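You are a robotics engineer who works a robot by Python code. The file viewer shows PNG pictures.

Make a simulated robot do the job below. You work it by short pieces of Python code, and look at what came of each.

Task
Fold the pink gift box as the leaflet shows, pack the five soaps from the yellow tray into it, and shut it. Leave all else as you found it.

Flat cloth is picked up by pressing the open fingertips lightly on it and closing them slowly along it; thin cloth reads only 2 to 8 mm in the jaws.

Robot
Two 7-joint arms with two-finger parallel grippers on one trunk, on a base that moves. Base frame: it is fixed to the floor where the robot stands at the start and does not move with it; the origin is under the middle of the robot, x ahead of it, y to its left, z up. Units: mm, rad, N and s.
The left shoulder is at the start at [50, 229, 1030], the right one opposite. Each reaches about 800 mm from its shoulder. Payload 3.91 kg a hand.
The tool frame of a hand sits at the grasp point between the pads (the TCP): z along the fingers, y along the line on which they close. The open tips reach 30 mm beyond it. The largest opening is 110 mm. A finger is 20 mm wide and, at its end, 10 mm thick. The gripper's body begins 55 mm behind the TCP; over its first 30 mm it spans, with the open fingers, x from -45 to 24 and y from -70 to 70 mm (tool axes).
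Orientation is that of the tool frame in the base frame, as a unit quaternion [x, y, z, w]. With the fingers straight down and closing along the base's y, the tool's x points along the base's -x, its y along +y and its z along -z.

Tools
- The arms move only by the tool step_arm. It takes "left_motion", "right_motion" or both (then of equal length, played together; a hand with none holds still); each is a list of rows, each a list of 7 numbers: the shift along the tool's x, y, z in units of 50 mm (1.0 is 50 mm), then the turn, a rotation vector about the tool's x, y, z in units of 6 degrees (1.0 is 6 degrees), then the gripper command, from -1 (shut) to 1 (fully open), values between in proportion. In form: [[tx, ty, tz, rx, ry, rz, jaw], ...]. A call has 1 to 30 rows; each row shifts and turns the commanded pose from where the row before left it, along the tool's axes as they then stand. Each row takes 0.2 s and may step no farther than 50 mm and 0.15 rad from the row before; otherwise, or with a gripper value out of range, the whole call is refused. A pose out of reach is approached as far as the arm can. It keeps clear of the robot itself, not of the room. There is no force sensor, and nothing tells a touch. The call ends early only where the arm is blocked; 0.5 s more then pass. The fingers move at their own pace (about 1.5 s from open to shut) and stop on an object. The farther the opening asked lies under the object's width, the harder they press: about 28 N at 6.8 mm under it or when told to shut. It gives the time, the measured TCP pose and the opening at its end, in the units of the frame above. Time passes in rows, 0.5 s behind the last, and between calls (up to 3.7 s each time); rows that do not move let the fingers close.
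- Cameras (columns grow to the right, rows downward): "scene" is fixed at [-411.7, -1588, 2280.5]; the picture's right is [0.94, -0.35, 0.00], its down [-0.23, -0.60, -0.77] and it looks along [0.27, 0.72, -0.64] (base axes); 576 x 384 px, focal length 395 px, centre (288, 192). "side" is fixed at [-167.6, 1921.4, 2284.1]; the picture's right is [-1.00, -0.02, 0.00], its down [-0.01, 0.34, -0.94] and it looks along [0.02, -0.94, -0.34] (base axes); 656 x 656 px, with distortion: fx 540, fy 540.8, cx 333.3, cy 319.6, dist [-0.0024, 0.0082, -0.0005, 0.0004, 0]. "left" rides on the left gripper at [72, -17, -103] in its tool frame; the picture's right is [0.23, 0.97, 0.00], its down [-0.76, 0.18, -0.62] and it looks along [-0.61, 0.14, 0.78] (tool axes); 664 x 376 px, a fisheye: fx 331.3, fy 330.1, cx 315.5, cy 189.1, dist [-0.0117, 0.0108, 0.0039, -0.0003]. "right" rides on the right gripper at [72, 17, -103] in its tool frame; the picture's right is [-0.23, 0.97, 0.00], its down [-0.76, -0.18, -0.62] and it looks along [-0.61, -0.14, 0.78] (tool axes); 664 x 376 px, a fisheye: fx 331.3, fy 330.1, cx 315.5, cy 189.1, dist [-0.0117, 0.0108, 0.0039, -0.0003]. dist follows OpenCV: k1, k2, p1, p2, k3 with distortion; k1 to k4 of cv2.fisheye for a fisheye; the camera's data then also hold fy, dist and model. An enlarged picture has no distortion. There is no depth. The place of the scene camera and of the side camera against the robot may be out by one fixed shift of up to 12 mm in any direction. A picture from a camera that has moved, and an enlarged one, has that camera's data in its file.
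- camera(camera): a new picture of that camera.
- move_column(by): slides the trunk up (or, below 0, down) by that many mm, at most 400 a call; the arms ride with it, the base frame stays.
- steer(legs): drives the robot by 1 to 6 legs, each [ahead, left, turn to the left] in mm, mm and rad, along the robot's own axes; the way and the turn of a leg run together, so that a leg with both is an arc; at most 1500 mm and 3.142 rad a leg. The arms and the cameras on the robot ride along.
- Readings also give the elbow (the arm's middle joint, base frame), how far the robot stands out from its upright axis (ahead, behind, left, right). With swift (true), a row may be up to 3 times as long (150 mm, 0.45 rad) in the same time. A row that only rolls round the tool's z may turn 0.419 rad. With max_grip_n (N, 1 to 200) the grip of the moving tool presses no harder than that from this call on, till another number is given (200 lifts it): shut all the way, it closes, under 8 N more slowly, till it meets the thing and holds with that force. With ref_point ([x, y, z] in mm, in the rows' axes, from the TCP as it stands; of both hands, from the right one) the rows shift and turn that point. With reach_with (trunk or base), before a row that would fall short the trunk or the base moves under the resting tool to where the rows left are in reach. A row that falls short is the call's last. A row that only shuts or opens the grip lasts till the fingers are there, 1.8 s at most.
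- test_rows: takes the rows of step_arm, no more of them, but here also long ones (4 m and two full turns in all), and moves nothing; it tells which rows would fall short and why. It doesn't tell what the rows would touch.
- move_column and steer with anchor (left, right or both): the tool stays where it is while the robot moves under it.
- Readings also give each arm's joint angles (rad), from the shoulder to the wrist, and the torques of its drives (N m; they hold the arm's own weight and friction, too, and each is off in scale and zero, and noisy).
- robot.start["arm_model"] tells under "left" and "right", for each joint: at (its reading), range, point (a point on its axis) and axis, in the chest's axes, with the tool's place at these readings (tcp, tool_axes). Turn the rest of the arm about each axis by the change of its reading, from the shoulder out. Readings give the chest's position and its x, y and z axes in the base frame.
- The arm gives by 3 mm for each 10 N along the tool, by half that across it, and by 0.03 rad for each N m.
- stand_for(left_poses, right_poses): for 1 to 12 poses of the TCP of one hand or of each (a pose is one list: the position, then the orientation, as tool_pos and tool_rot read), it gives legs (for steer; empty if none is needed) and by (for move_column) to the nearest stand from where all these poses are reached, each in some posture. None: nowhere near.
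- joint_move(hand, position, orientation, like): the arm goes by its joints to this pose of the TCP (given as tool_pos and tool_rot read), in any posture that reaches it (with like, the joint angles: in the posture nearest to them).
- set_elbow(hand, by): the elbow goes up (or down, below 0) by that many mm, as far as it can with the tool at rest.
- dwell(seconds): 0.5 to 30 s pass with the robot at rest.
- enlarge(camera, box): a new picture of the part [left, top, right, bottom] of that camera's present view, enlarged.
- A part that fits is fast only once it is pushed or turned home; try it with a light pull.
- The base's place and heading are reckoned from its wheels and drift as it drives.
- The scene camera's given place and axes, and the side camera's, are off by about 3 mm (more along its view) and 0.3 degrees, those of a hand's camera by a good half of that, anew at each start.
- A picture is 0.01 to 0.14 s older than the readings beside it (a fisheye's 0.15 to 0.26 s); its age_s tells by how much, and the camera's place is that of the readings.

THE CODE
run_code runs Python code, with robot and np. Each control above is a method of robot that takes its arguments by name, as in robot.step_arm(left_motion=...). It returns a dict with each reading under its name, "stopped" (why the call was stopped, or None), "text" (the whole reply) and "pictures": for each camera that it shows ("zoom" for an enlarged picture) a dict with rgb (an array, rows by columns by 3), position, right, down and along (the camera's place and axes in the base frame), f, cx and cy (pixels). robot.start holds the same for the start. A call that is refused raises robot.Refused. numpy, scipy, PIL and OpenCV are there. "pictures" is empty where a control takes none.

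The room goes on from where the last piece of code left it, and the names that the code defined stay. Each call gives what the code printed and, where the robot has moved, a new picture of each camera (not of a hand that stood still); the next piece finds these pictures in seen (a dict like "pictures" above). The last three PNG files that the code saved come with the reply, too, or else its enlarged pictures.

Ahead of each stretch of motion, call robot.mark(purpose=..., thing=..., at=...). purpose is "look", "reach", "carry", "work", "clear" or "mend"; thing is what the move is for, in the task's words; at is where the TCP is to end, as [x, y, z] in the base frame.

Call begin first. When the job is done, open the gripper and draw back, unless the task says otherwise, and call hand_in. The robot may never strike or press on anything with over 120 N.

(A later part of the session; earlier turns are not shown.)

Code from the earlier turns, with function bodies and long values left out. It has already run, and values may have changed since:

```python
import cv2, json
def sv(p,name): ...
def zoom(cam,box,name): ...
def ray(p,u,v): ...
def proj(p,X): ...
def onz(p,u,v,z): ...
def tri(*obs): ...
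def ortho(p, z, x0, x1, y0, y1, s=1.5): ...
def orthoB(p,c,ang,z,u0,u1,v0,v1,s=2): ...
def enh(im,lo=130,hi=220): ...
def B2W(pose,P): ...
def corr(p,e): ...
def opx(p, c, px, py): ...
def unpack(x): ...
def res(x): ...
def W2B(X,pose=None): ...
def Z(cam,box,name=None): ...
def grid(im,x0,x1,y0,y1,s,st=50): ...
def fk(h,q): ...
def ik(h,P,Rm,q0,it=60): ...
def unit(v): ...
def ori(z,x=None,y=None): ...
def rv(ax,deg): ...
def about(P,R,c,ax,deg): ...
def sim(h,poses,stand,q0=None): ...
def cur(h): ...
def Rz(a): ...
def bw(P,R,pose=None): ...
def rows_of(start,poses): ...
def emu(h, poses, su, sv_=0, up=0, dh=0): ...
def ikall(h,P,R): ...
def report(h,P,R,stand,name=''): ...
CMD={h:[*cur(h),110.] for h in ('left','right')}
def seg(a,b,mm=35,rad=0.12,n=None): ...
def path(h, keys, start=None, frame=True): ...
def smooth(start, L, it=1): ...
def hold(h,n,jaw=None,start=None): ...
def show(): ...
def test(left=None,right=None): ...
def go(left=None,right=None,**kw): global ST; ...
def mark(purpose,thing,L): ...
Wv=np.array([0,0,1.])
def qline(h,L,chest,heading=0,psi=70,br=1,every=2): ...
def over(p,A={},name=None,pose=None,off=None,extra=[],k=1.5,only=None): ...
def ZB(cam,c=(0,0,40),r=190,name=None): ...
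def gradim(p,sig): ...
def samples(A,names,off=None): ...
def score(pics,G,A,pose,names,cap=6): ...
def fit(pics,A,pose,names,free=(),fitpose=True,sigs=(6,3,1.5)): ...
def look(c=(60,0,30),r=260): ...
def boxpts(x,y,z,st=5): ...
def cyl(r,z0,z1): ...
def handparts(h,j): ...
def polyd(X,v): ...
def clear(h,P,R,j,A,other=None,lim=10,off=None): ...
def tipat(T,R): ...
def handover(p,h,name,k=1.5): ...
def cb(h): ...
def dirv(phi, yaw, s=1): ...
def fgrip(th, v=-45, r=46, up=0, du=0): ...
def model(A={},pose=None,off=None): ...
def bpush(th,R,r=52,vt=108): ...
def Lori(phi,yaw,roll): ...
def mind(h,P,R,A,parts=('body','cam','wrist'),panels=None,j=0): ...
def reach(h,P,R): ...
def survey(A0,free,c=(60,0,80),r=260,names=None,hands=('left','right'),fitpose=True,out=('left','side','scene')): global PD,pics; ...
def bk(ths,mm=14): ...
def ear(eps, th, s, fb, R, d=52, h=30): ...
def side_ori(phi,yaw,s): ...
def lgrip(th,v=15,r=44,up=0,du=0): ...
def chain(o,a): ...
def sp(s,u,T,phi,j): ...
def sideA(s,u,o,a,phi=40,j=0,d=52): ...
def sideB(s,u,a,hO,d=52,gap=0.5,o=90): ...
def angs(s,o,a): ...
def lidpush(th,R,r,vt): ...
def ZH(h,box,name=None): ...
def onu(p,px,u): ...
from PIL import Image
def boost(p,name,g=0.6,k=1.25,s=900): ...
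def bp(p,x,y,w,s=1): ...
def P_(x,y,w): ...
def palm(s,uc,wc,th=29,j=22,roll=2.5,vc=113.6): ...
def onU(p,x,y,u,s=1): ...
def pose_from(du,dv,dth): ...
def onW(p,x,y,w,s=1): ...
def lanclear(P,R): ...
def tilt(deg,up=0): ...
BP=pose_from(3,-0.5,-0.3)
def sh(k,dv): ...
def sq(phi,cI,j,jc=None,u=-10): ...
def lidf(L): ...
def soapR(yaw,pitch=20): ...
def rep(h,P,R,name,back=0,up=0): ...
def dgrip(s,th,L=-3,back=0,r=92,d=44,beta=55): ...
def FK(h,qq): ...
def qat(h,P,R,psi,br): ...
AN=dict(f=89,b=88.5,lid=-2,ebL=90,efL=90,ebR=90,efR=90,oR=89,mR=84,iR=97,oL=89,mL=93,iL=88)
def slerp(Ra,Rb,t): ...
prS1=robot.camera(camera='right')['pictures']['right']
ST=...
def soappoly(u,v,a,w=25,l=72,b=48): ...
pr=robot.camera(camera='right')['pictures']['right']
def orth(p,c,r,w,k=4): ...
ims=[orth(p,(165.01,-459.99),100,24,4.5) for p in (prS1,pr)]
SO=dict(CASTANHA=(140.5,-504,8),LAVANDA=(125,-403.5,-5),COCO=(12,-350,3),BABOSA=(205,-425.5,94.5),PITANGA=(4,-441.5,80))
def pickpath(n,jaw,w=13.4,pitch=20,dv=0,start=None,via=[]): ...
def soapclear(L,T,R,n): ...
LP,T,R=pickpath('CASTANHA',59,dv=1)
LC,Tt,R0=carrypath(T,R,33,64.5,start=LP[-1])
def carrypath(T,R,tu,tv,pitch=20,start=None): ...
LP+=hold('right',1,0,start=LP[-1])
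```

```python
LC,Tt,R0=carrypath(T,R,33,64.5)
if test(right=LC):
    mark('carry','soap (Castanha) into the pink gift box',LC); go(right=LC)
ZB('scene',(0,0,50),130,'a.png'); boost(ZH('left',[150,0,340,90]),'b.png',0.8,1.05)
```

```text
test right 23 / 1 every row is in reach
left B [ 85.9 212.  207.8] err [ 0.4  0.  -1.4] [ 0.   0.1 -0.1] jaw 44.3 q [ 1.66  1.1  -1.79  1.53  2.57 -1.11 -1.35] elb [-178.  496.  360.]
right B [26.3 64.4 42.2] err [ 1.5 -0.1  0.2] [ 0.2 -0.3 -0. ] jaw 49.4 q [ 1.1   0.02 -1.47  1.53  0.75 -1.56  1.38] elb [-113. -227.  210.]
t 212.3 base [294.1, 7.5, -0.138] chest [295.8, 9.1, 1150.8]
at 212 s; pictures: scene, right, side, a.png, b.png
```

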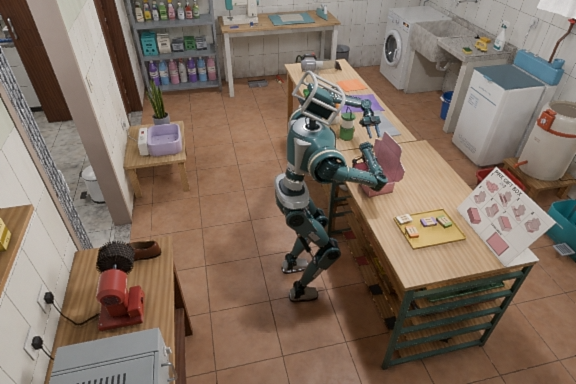

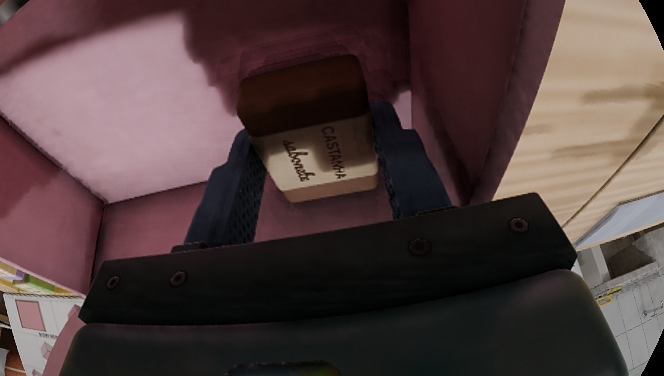

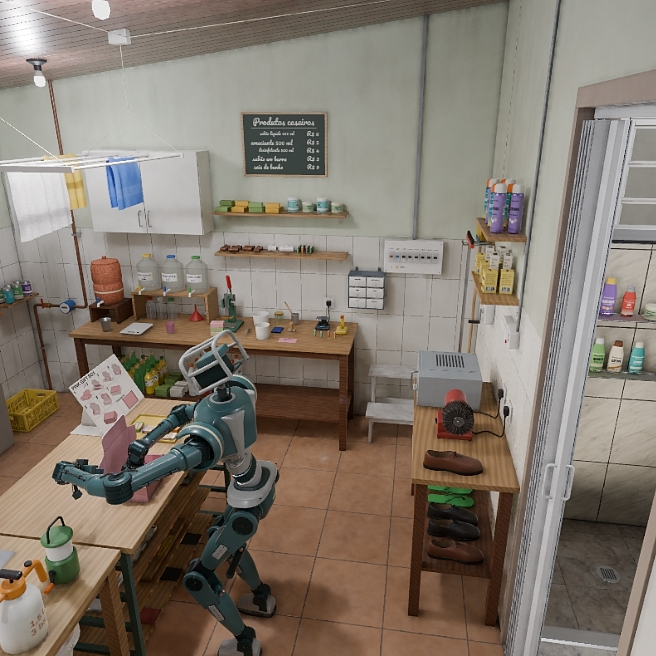

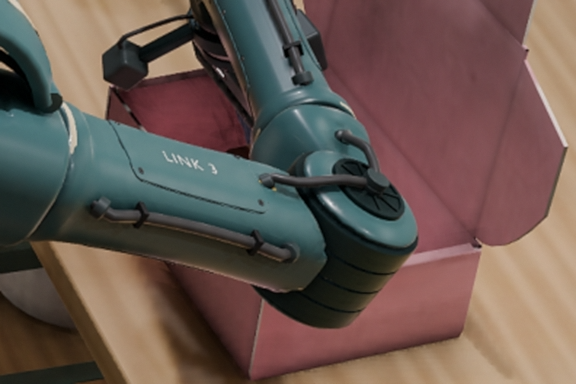

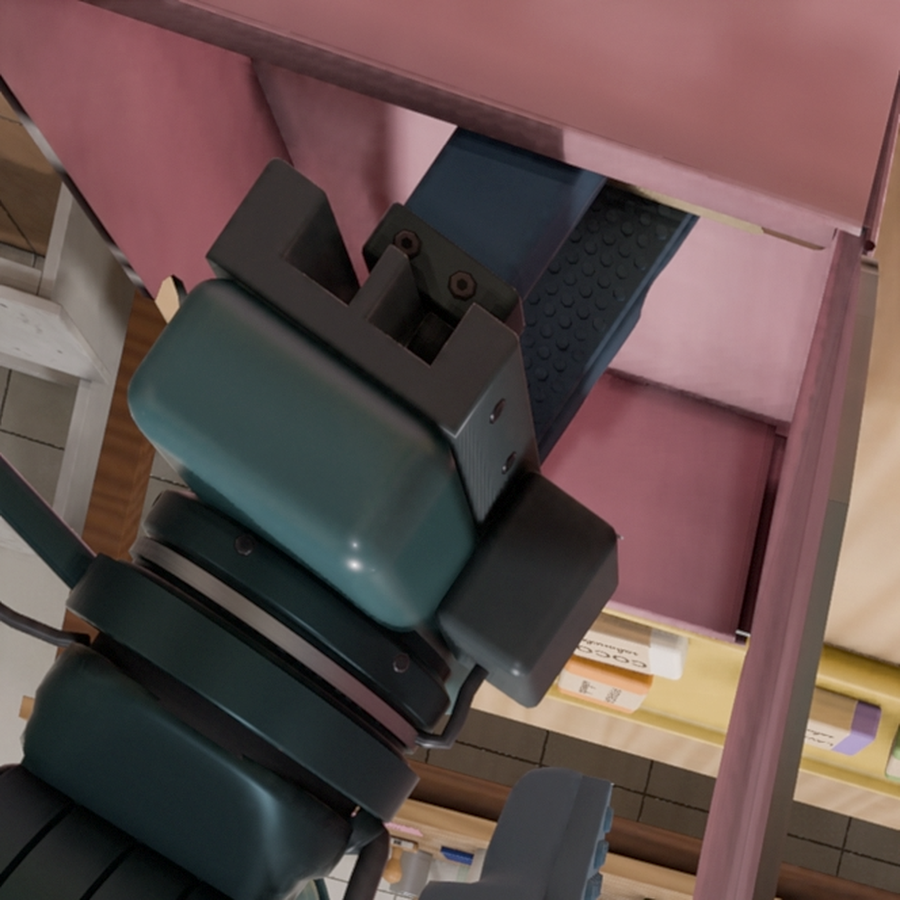

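```python
def release(Tt,R0,jo):
    L=hold('right',2,jo); L+=path('right',[(tipat(Tt+[0,0,22],R0),R0,jo,22)],start=L[-1]); return L
def nextsoap(prevT,prevR,jo,n,jaw,tu,tv,w=13.4,pitch=20,dv=0,lo=47,hi=52):
    Lr=release(prevT,prevR,jo); u,v,a=SO[n]; R=soapR(a if abs(a)<45 else a-90,pitch)
    via=[(tipat([prevT[0]-3,prevT[1],68],prevR),prevR,jo,35),(tipat([min(prevT[0],20),prevT[1]-25,102],prevR),prevR,jo,42),(tipat([min(u,15),-180,104],prevR),prevR,jaw,46)]
    if u>60: via+=[(tipat([min(u*0.45,60),-300,88],slerp(prevR,R,.5)),slerp(prevR,R,.5),jaw,46)]
    LP,T,R=pickpath(n,jaw,w,pitch,dv,start=Lr[-1],via=via)
    LC,Tt,R0=carrypath(T,R,tu,tv,pitch,start=(LP[-1][0],LP[-1][1],0))
    for P,Rw,j in Lr+LP:
        c=clear('right',W2B(P)[0],Rz(-BP[2])@Rw,j,AN,lim=4)
        if c: print('near',W2B(P)[0].round(),c)
    c=[x for x in soapclear(LC,T,R,n)]; print(c[-9:])
    if not(test(right=Lr+LP) and test(right=Lr+LP+LC)): return None
    mark('clear','soap in the box',Lr); ok=go(right=Lr)
    if not ok: return None
    mark('reach','soap (%s) in the yellow tray'%n.title(),LP); ok=go(right=LP+hold('right',1,0,start=LP[-1]))
    global PG; PG=robot.camera(camera='right')['pictures']['right']; sv(PG,'a.png')
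    if not ok or not lo<ST['right_gripper_width']<hi or abs(cur('right')[0][2]-CMD['right'][0][2])>2.5: print('check the grip'); return None
    mark('carry','soap (%s) into the pink gift box'%n.title(),LC); go(right=LC)
    return Tt,R0
res=nextsoap(Tt,R0,55,'LAVANDA',62,34,0.5)
```

```text
near [25. 64. 42.] f+/iL 4
near [25. 64. 42.] f+/iL 4
near [25. 64. 64.] f+/iL 4
['[ 12. -75. 133.] iR19 ', '[ 15. -37. 131.] lid18 ', '[ 19.  -9. 124.] lid14 ', '[ 22.   1. 109.] b10 ', '[25.  1. 90.] b7 ', '[25.  1. 77.] b6 ', '[25.  0. 63.] b6 ', '[26.  0. 50.] b5 ', '[26.  0. 42.] b5 ']
test right 21 / 1 every row is in reach
test right 41 / 2 every row is in reach
left B [ 85.8 212.  207.7] err [ 0.3  0.  -1.5] [ 0.   0.1 -0.1] jaw 44.3 q [ 1.66  1.1  -1.79  1.53  2.57 -1.11 -1.35] elb [-178.  496.  360.]
right B [26.9 63.9 64.4] err [ 2.2 -0.6  0.4] [-0.1 -0.1 -0.1] jaw 55.5 q [ 1.13  0.02 -1.44  1.56  0.78 -1.61  1.38] elb [-108. -231.  222.]
t 213.6 base [294.1, 7.5, -0.138] chest [295.7, 9.1, 1150.8]
left B [ 85.8 212.  207.7] err [ 0.3  0.  -1.5] [ 0.   0.1 -0.1] jaw 44.3 q [ 1.66  1.1  -1.79  1.54  2.57 -1.11 -1.35] elb [-178.  493.  360.]
right B [ 117.  -401.4   43.4] err [0.3 1.2 1.8] [-0.1  0.  -0.2] jaw 49.4 q [ 1.04  0.94 -1.18  1.39  1.13 -1.16  0.45] elb [-237. -469.  254.]
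t 218.5 base [294.1, 7.5, -0.138] chest [294.7, 9.7, 1149.6]
left B [ 85.9 211.9 207.5] err [ 0.4 -0.1 -1.7] [ 0.   0.1 -0.1] jaw 44.3 q [ 1.66  1.1  -1.79  1.53  2.57 -1.11 -1.35] elb [-176.  495.  358.]
right B [25.3  0.8 43. ] err [-0.5  0.3  1. ] [ 0.   0.1 -0.2] jaw 49.4 q [ 1.09  0.22 -1.44  1.69  0.76 -1.56  1.34] elb [-122. -289.  208.]
t 222.9 base [294.1, 7.5, -0.138] chest [295.5, 10.0, 1149.4]
at 223 s; pictures: scene, right, side, a.png
```

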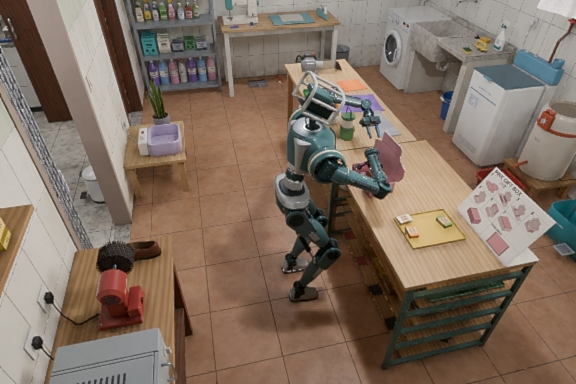

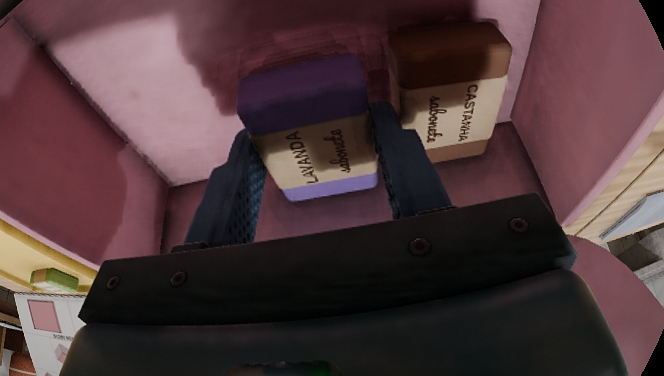

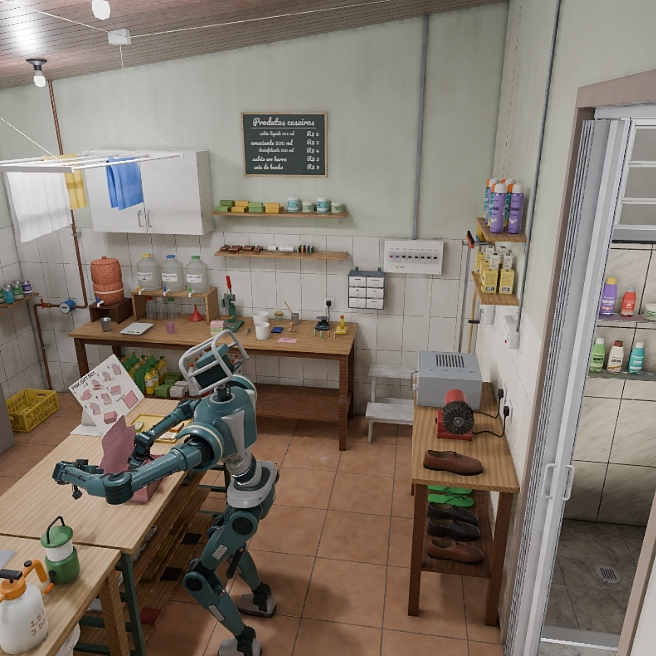

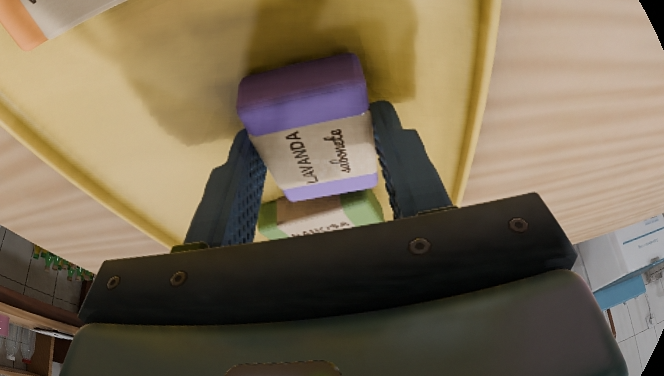

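```python
Tt,R0=res
Lr=release(Tt,R0,54.5); n='COCO'; u,v,a=SO[n]; R=soapR(a,12)
via=[(tipat([Tt[0]-3,Tt[1],68],R0),R0,54.5,35),(tipat([20,Tt[1]-25,102],R0),R0,54.5,42),(tipat([12,-180,104],R0),R0,62,46),(tipat([10,-300,85],R),R,62,46)]
LP,T,R=pickpath(n,62,17.7,12,0,start=Lr[-1],via=via)
print([W2B(p[0])[0].round() for p in LP[-5:]])
if test(right=Lr+LP):
    mark('reach','soap (Coco) in the yellow tray',LP); go(right=Lr+LP[:-3])
pr=robot.camera(camera='right')['pictures']['right']
Image.fromarray(np.hstack([orth(pr,(35.01,-344.99),70,w,6) for w in (27,14)])).save('a.png')
Image.fromarray(np.hstack([orth(p,(100.01,-344.99),90,14,5) for p in (pr,PG)])).save('b.png')
print(W2B(pr['position'])[0].round(),W2B(PG['position'])[0].round())
```

```text
[array([   4., -325.,  102.]), array([   4., -350.,   89.]), array([   8., -350.,   65.]), array([   8., -350.,   56.]), array([   8., -350.,   47.])]
test right 18 / 1 every row is in reach
left B [ 85.8 211.9 207.7] err [ 0.3 -0.1 -1.5] [-0.  -0.  -0.1] jaw 44.3 q [ 1.66  1.1  -1.79  1.53  2.57 -1.11 -1.35] elb [-178.  492.  362.]
right B [   1.8 -351.2   88.9] err [-1.9 -0.8 -0.1] [ 0.1 -0.3 -0.2] jaw 62.2 q [ 1.01  1.18 -1.14  1.91  1.24 -1.37  0.56] elb [-295. -508.  285.]
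t 226.6 base [294.1, 7.5, -0.138] chest [295.4, 10.0, 1149.0]
[ -92. -340.  176.] [  15. -376.  114.]
at 227 s; pictures: scene, right, side, a.png, b.png
```

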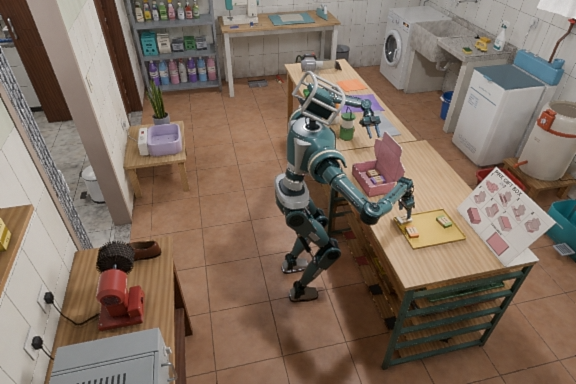

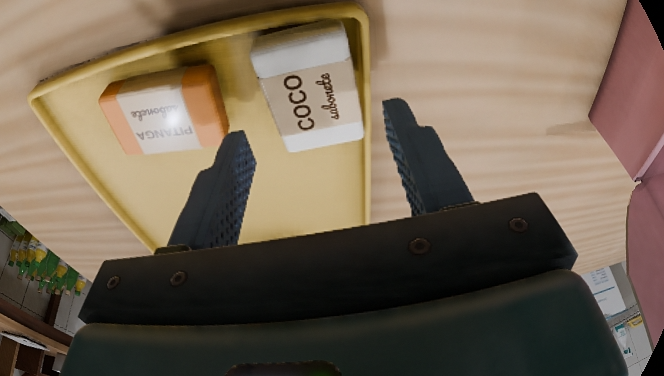

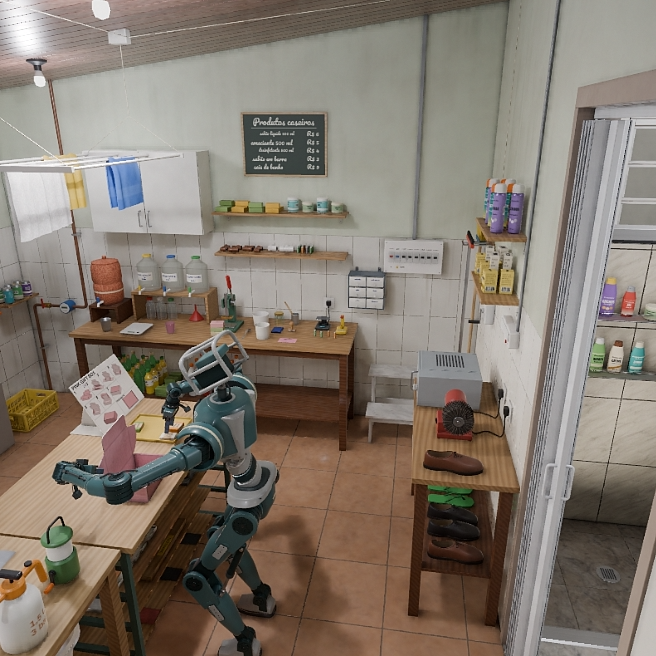

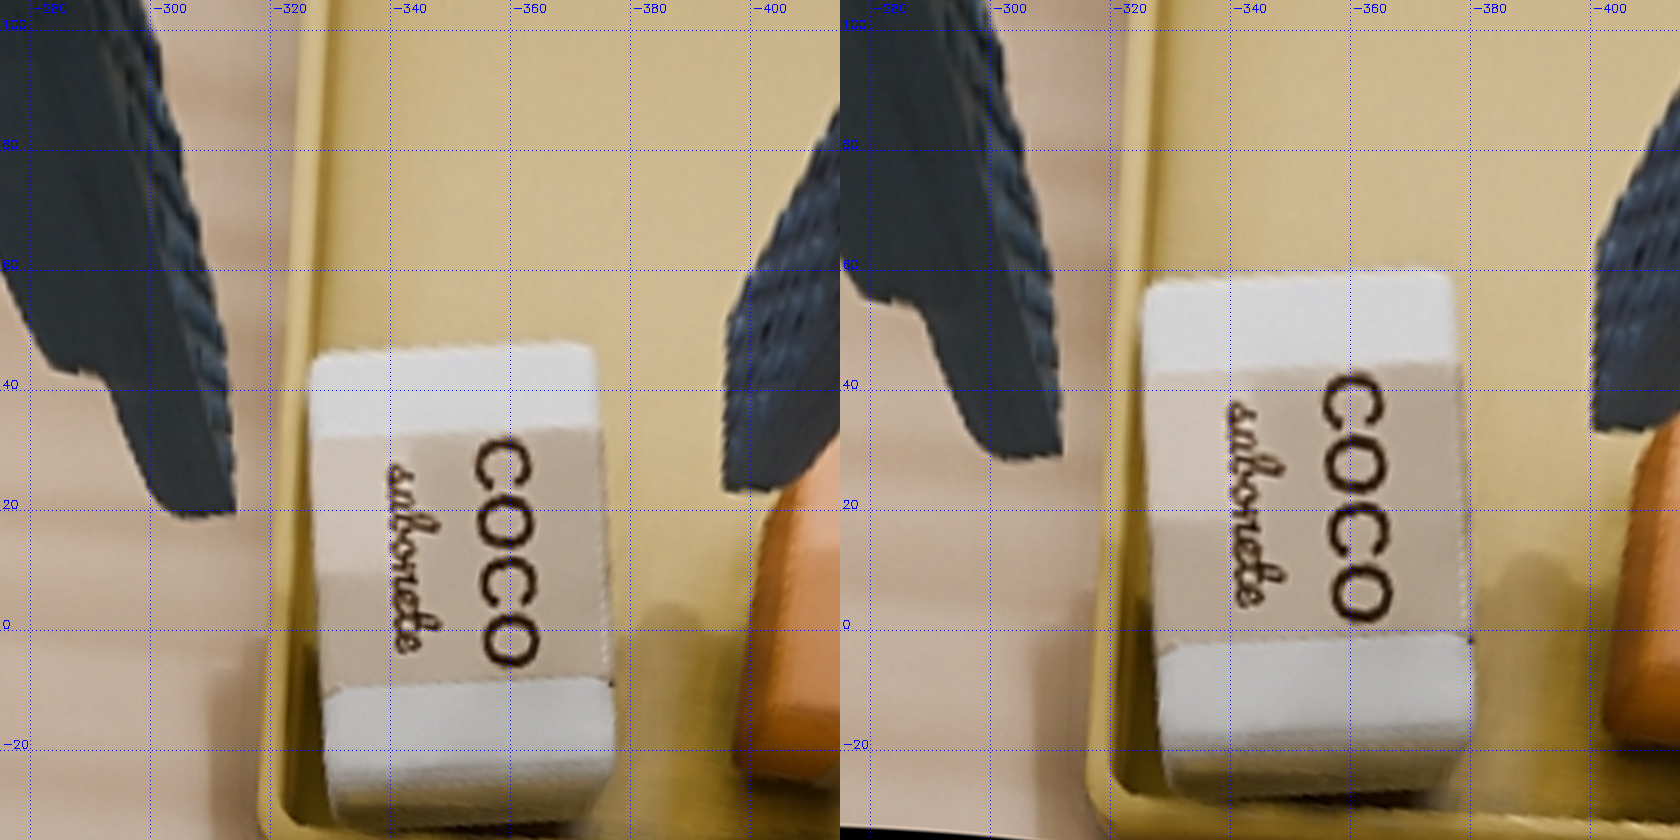

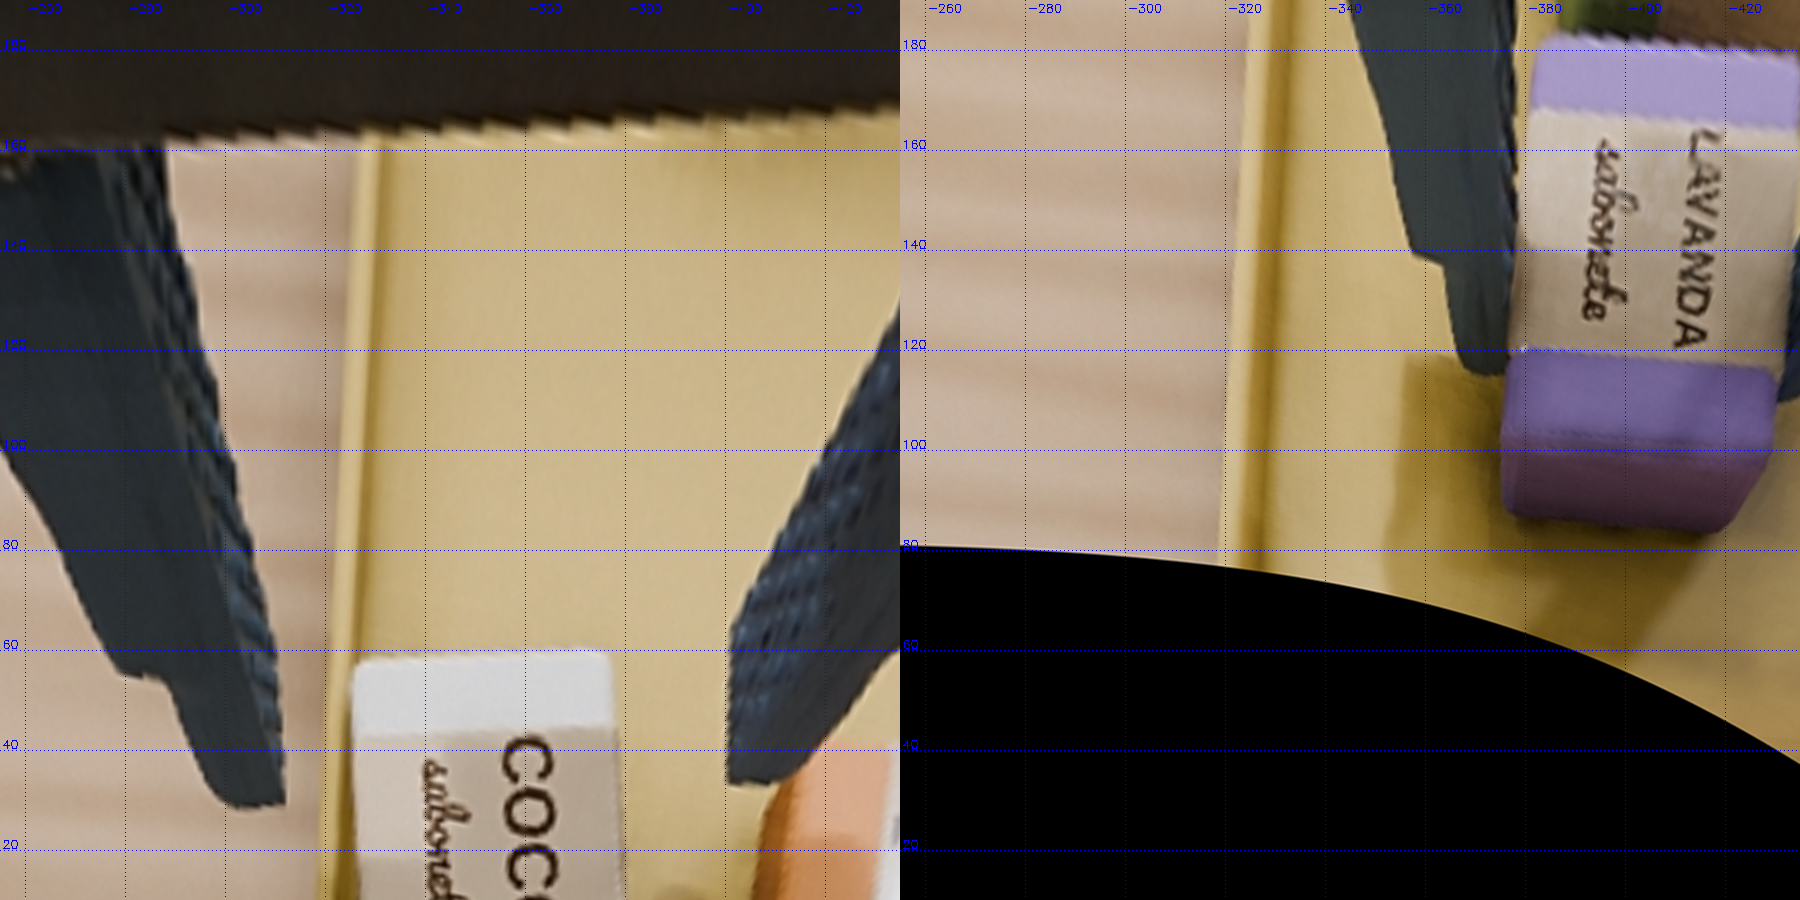

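```python
pz=ZH('right',[20,0,380,130]); boost(pz,'a.png',0.9,1.0,1300)
p1=ZB('scene',(-40,-535,10),35); p2=ZB('side',(-30,-322,10),35)
Image.fromarray(np.hstack([cv2.resize(p1['rgb'],(900,600),interpolation=cv2.INTER_CUBIC),cv2.resize(p2['rgb'],(600,600),interpolation=cv2.INTER_CUBIC)])).save('b.png')
for p,c,k in ((p1,(-44,-540),900/p1['rgb'].shape[1]),(p2,(-30,-320),600/p2['rgb'].shape[1])):
    print([(proj(p,B2W(BP,[[c[0],c[1],w]]))[0]*k).round() for w in (0,10,20)])
pl=ZH('left',[255,60,395,120]); boost(pl,'c.png',0.9,1.0,1300); print(W2B(pl['position'])[0].round())
print([(proj(pl,B2W(BP,[[180,-328,w]]))[0]*1300/pl['rgb'].shape[1]).round() for w in (0,10,20)])
```

```text
[array([431., 360.]), array([441., 326.]), array([452., 292.])]
[array([302., 328.]), array([299., 303.]), array([296., 278.])]
[ 69. 338. 208.]
[array([864., 592.]), array([854., 635.]), array([844., 677.])]
at 227 s; pictures: a.png, b.png, c.png
```

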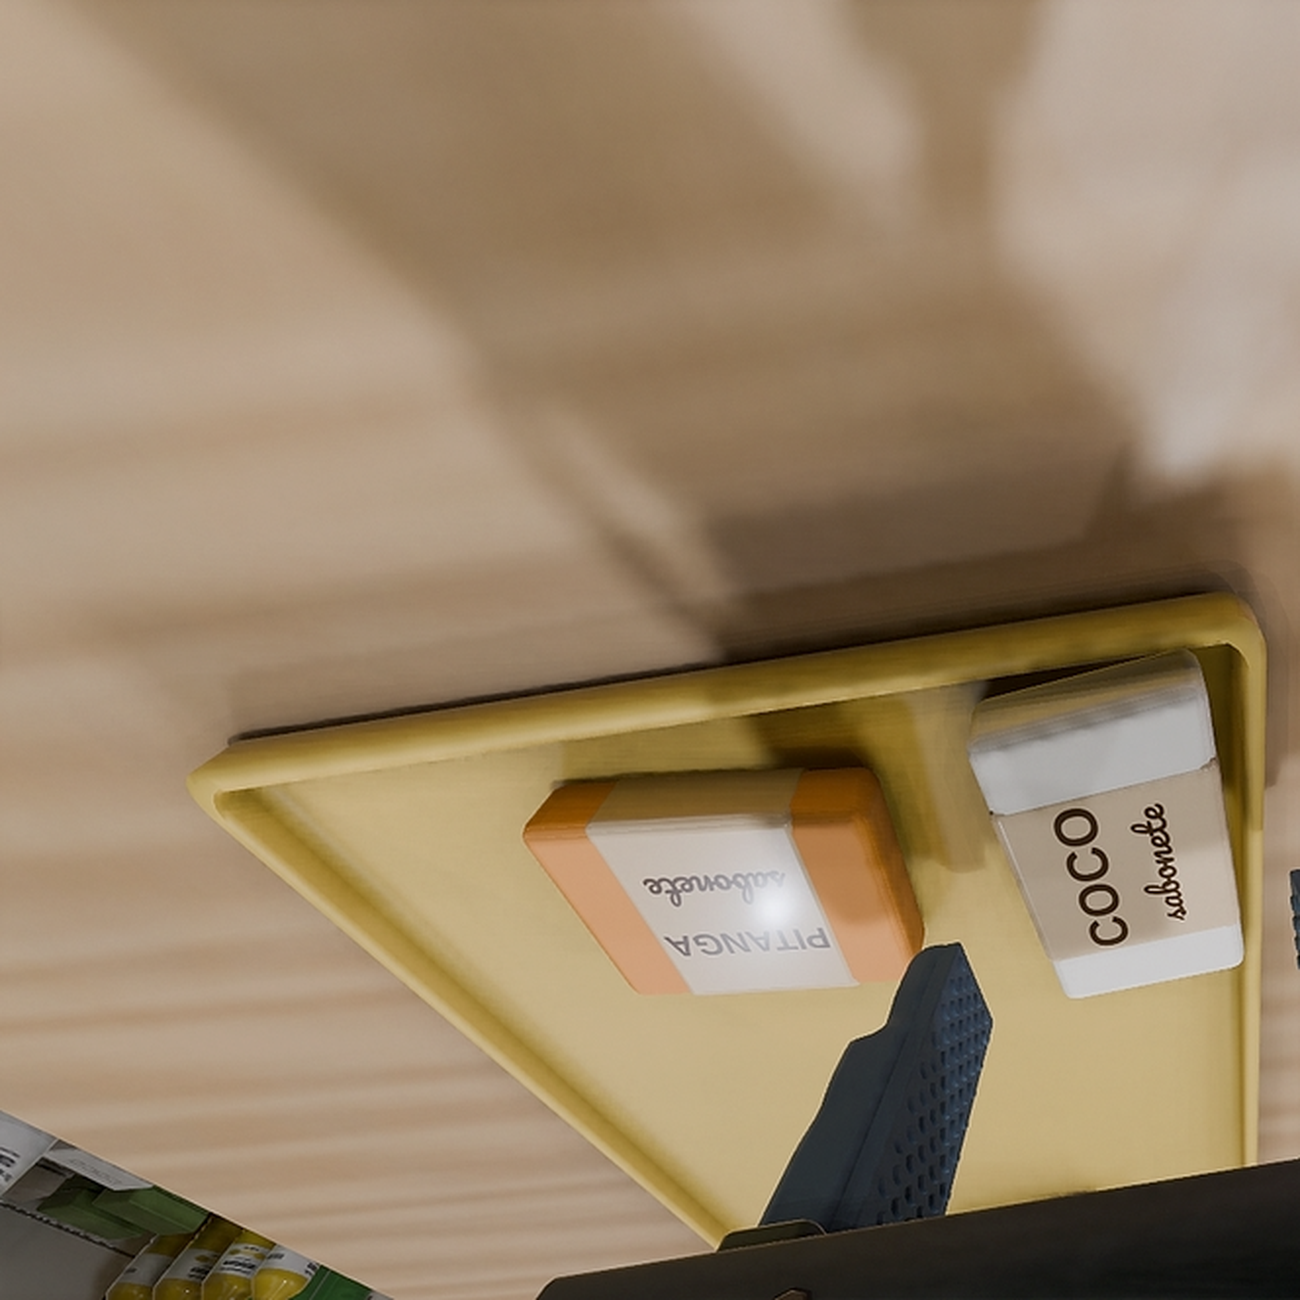

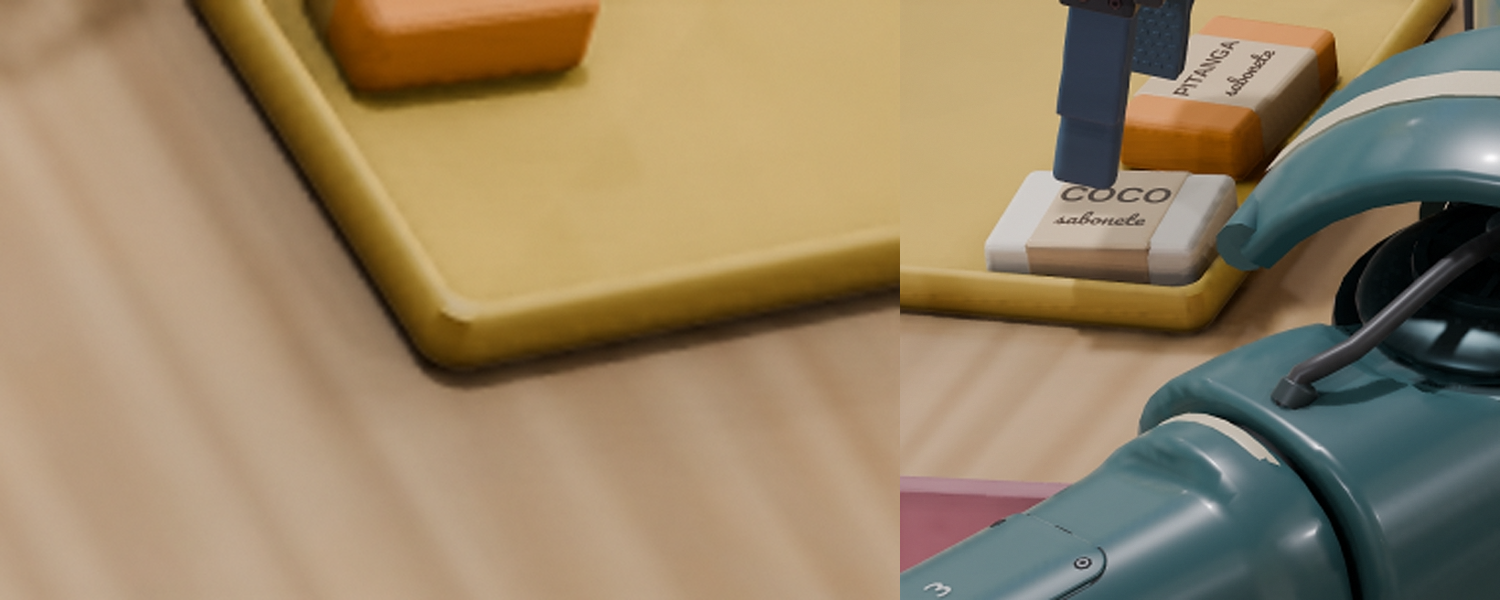

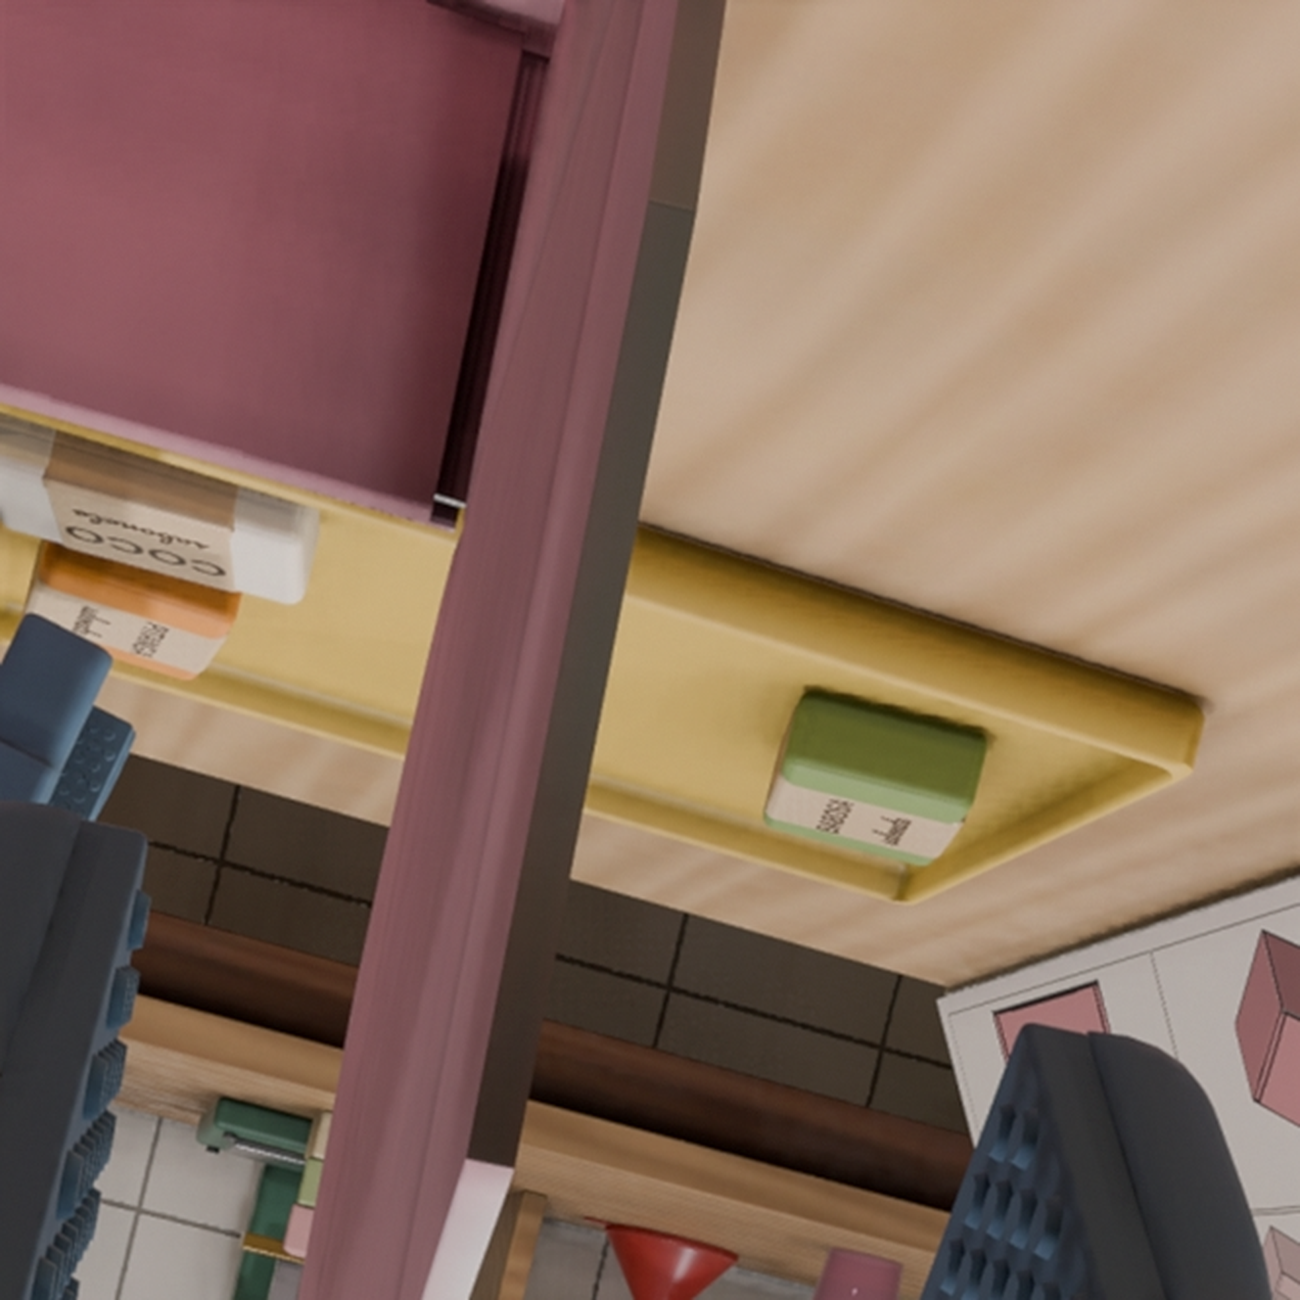

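```python
SO['COCO']=(11.5,-352,2.5); R=soapR(2.5,9); T=np.array([12.0,-352,18.6])
LP=path('right',[(tipat(T+[0,0,16],R),R,60,26),(tipat(T,R),R,60,8)])
mark('reach','soap (Coco) in the yellow tray',LP); ok=go(right=LP)
e=cur('right')[0][2]-CMD['right'][0][2]
if ok and e<2.2:
    go(right=hold('right',1,0),max_grip_n=24)
ZB('side',(10,-340,20),45,'a.png')
```

```text
left B [ 85.9 211.8 207.5] err [ 0.4 -0.2 -1.7] [ 0.   0.1 -0.1] jaw 44.3 q [ 1.66  1.1  -1.79  1.53  2.57 -1.11 -1.35] elb [-176.  490.  358.]
right B [   7.1 -352.4   47.5] err [-0.2 -0.1 -0.7] [-0.1  0.1  0. ] jaw 60.5 q [ 1.    1.12 -1.21  1.81  1.22 -1.33  0.55] elb [-283. -498.  273.]
t 227.5 base [294.1, 7.5, -0.138] chest [295.6, 10.0, 1149.7]
left B [ 85.9 211.9 207.6] err [ 0.4 -0.1 -1.6] [ 0.   0.1 -0.1] jaw 44.3 q [ 1.66  1.1  -1.79  1.53  2.57 -1.11 -1.35] elb [-176.  490.  358.]
right B [   6.6 -353.3   47.3] err [-0.7 -1.1 -0.9] [-0.  -0.1  0. ] jaw 49.7 q [ 0.99  1.13 -1.21  1.81  1.22 -1.33  0.54] elb [-285. -503.  272.]
t 228.4 base [294.1, 7.5, -0.138] chest [295.5, 10.0, 1149.7]
at 228 s; pictures: scene, right, side, a.png
```

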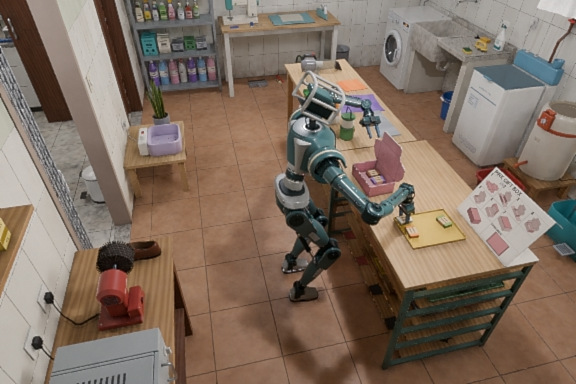

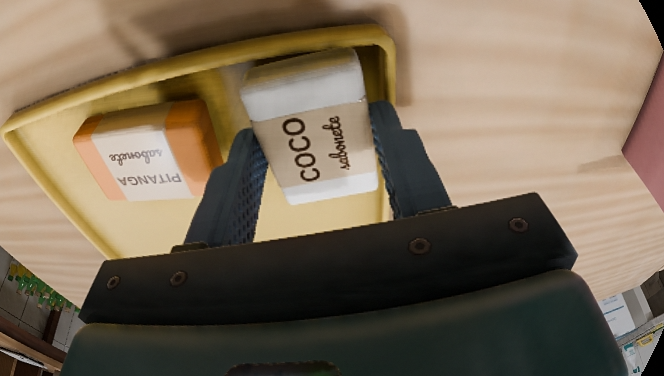

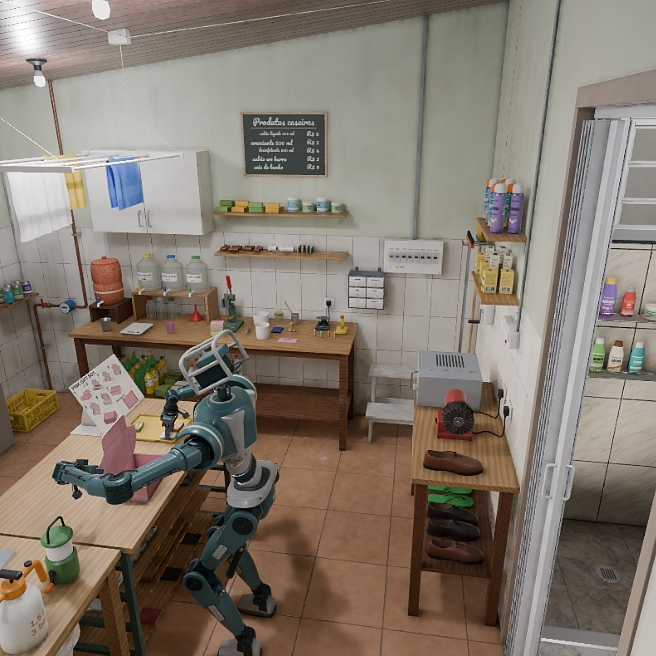

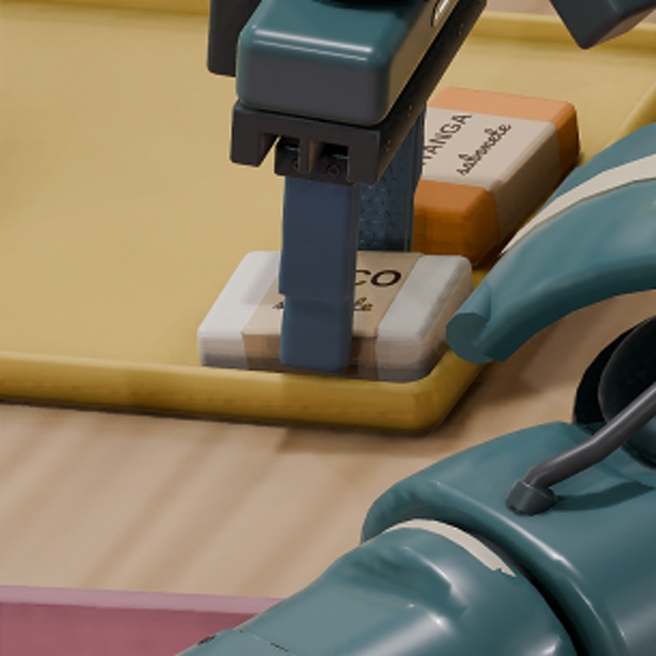

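```python
L0=path('right',[(tipat(T+[0,0,7],R),R,0,7)])
LC,Tt,R0=carrypath(T,R,29.5,-63,9,start=L0[-1])
LC=L0+[(LC[0][0]+[0,0,8],LC[0][1],0)]+LC[1:]
print('\n'.join(soapclear(LC,T,R,'COCO')))
if test(right=LC):
    mark('carry','soap (Coco) into the pink gift box',LC); go(right=LC)
```

```text
[   7. -352.   55.] dR188 
[   7. -352.   70.] dR181 
[   5. -340.   90.] dR162 
[   4. -308.  107.] dR128 
[   5. -267.  118.] dR89 
[   6. -226.  129.] dR53 
[   8. -186.  137.] dR31 
[  11. -148.  140.] oR18 
[  14. -112.  140.] iR16 
[ 18. -81. 139.] iR16 
[ 21. -66. 131.] lid16 
[ 24. -63. 115.] b12 
[ 26. -63.  97.] b10 
[ 26. -63.  83.] b9 
[ 26. -63.  70.] b9 
[ 27. -63.  57.] b8 
[ 27. -63.  49.] b8 
test right 17 / 1 every row is in reach
left B [ 85.9 211.8 207.6] err [ 0.4 -0.2 -1.6] [ 0.   0.1 -0.1] jaw 44.3 q [ 1.66  1.1  -1.79  1.53  2.57 -1.11 -1.35] elb [-176.  490.  358.]
right B [ 26.6 -63.5  50.3] err [-0.2 -0.5  1.7] [ 0.3 -0.2  0.1] jaw 49.3 q [ 1.11  0.38 -1.36  1.7   1.01 -1.58  1.18] elb [-132. -336.  219.]
t 232.2 base [294.1, 7.5, -0.138] chest [295.6, 10.0, 1149.5]
at 232 s; pictures: scene, right, side
```

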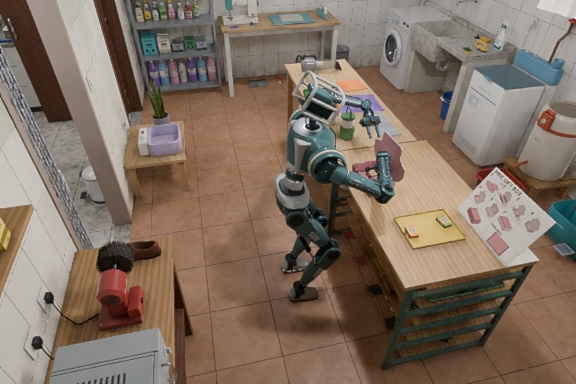

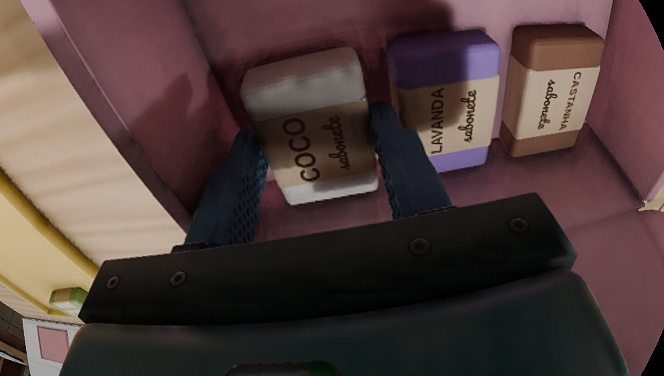

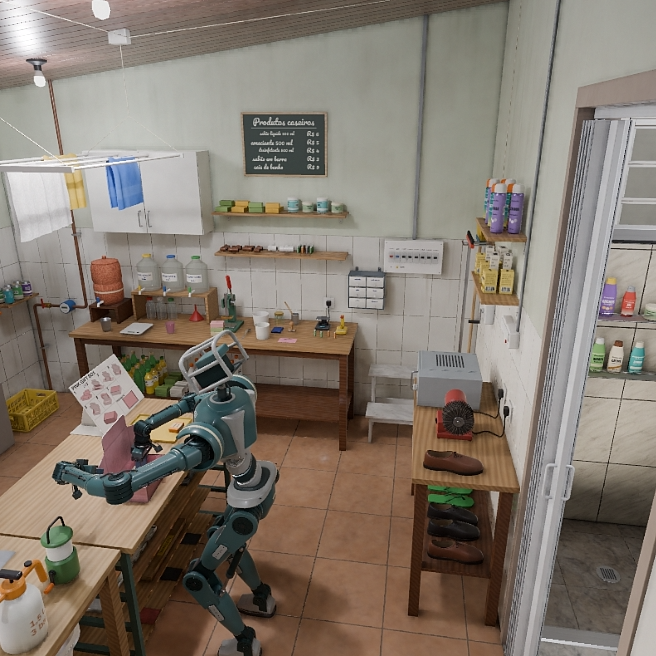

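```python
pr=robot.camera(camera='right')['pictures']['right']
im=orth(pr,(10.01,0.01),110,27.5,4.5); Image.fromarray(np.clip((im/255.)**0.7*255*1.1,0,255).astype(np.uint8)).save('a.png')
```

```text
at 232 s; pictures: a.png
```

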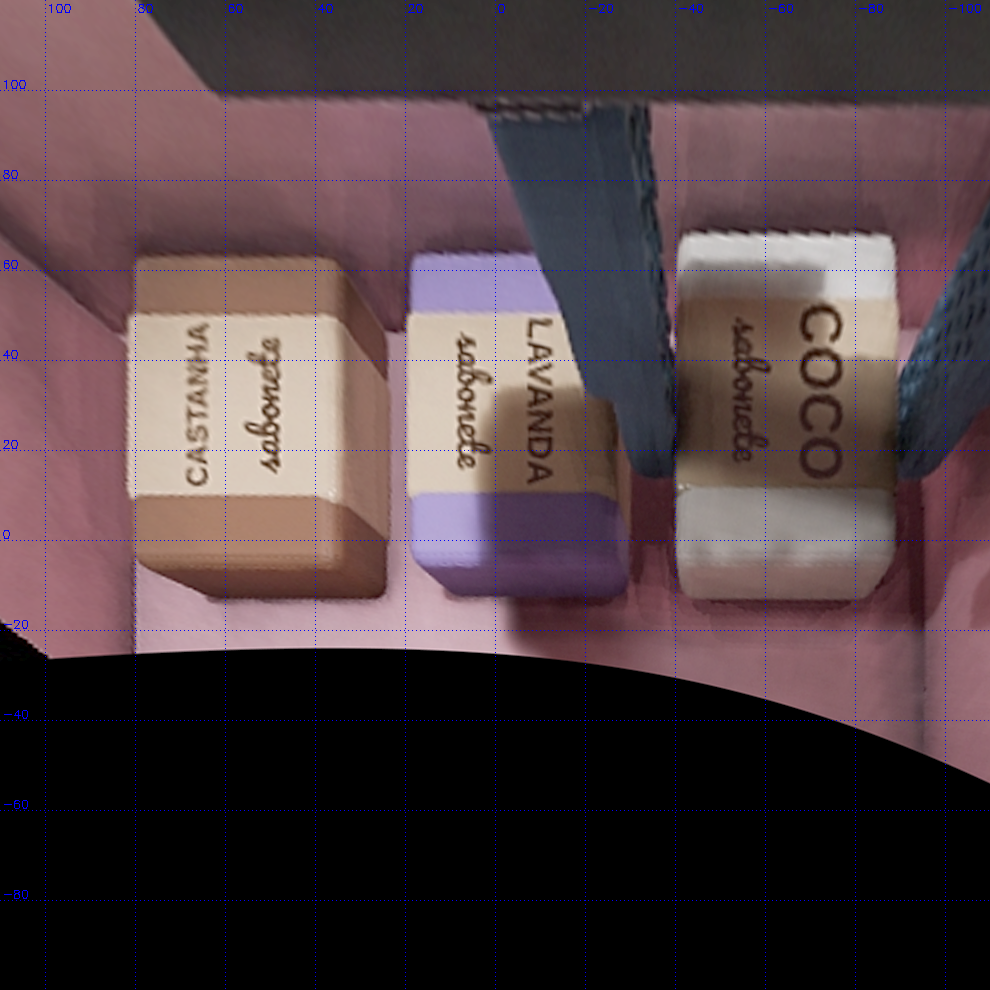

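```python
Tt=Tt+[0,0,-4.2]
go(right=path('right',[(tipat(Tt,R0),R0,0,5)]))
_cp=carrypath
def carrypath2(T,R,tu,tv,pitch=20,start=None,dz=-2.6):
    L,Tt,R0=_cp(T,R,tu,tv,pitch,start); L[-1]=(L[-1][0]+[0,0,dz],L[-1][1],L[-1][2]); L[-2]=(L[-2][0]+[0,0,dz],L[-2][1],L[-2][2]); return L,Tt+[0,0,dz],R0
carrypath=carrypath2
res=nextsoap(Tt,R0,54.5,'BABOSA',87,-32.5,44,w=15,lo=69,hi=78)
```

```text
left B [ 85.8 211.8 207.7] err [ 0.3 -0.2 -1.5] [ 0.   0.1 -0.1] jaw 44.3 q [ 1.66  1.1  -1.79  1.53  2.57 -1.11 -1.35] elb [-176.  490.  358.]
right B [ 26.  -64.3  45.9] err [-0.8 -1.3  1.5] [ 0.3 -0.2  0. ] jaw 49.3 q [ 1.1   0.38 -1.37  1.7   1.   -1.58  1.18] elb [-134. -336.  220.]
t 232.6 base [294.1, 7.5, -0.138] chest [295.4, 10.0, 1149.5]
['[-42. -35. 133.] f24 ', '[-42.   4. 131.] f23 ', '[-42.  34. 125.] f20 ', '[-42.  44. 110.] f18 ', '[-42.  44.  92.] f18 ', '[-41.  44.  78.] f18 ', '[-41.  44.  65.] f18 ', '[-41.  44.  49.] f18 ', '[-41.  44.  41.] f18 ']
test right 21 / 1 every row is in reach
test right 43 / 2 every row is in reach
left B [ 85.9 211.8 207.7] err [ 0.4 -0.2 -1.5] [ 0.   0.1 -0.1] jaw 44.3 q [ 1.66  1.1  -1.79  1.54  2.57 -1.11 -1.35] elb [-174.  491.  360.]
right B [ 26.5 -62.2  68.3] err [-0.3  0.8  1.9] [ 0.3 -0.1  0. ] jaw 54.6 q [ 1.16  0.38 -1.36  1.72  1.05 -1.61  1.2 ] elb [-126. -338.  233.]
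t 234.1 base [294.1, 7.5, -0.138] chest [293.4, 10.0, 1148.0]
left B [ 85.9 211.8 207.6] err [ 0.4 -0.2 -1.6] [ 0.   0.1 -0.1] jaw 44.3 q [ 1.66  1.1  -1.79  1.53  2.57 -1.11 -1.35] elb [-177.  495.  357.]
right B [ 197.3 -425.8   45.4] err [0.5 0.6 2.2] [ 0.   0.1 -0.1] jaw 74.8 q [ 1.17  0.66 -1.13  0.8   1.25 -1.14 -0.08] elb [-164. -413.  255.]
t 238.9 base [294.1, 7.5, -0.138] chest [293.4, 10.0, 1148.4]
left B [ 85.9 211.9 207.7] err [ 0.4 -0.1 -1.5] [ 0.   0.1 -0.1] jaw 44.3 q [ 1.66  1.1  -1.79  1.54  2.57 -1.11 -1.35] elb [-178.  494.  358.]
right B [-40.9  44.1  39.8] err [-0.1  0.1 -1.2] [ 0.   0.1 -0.2] jaw 74.8 q [ 1.16  0.12 -1.61  1.81  0.81 -1.6   1.62] elb [-109. -255.  224.]
t 243.7 base [294.1, 7.5, -0.138] chest [293.4, 10.0, 1147.9]
at 244 s; pictures: scene, right, side, a.png
```

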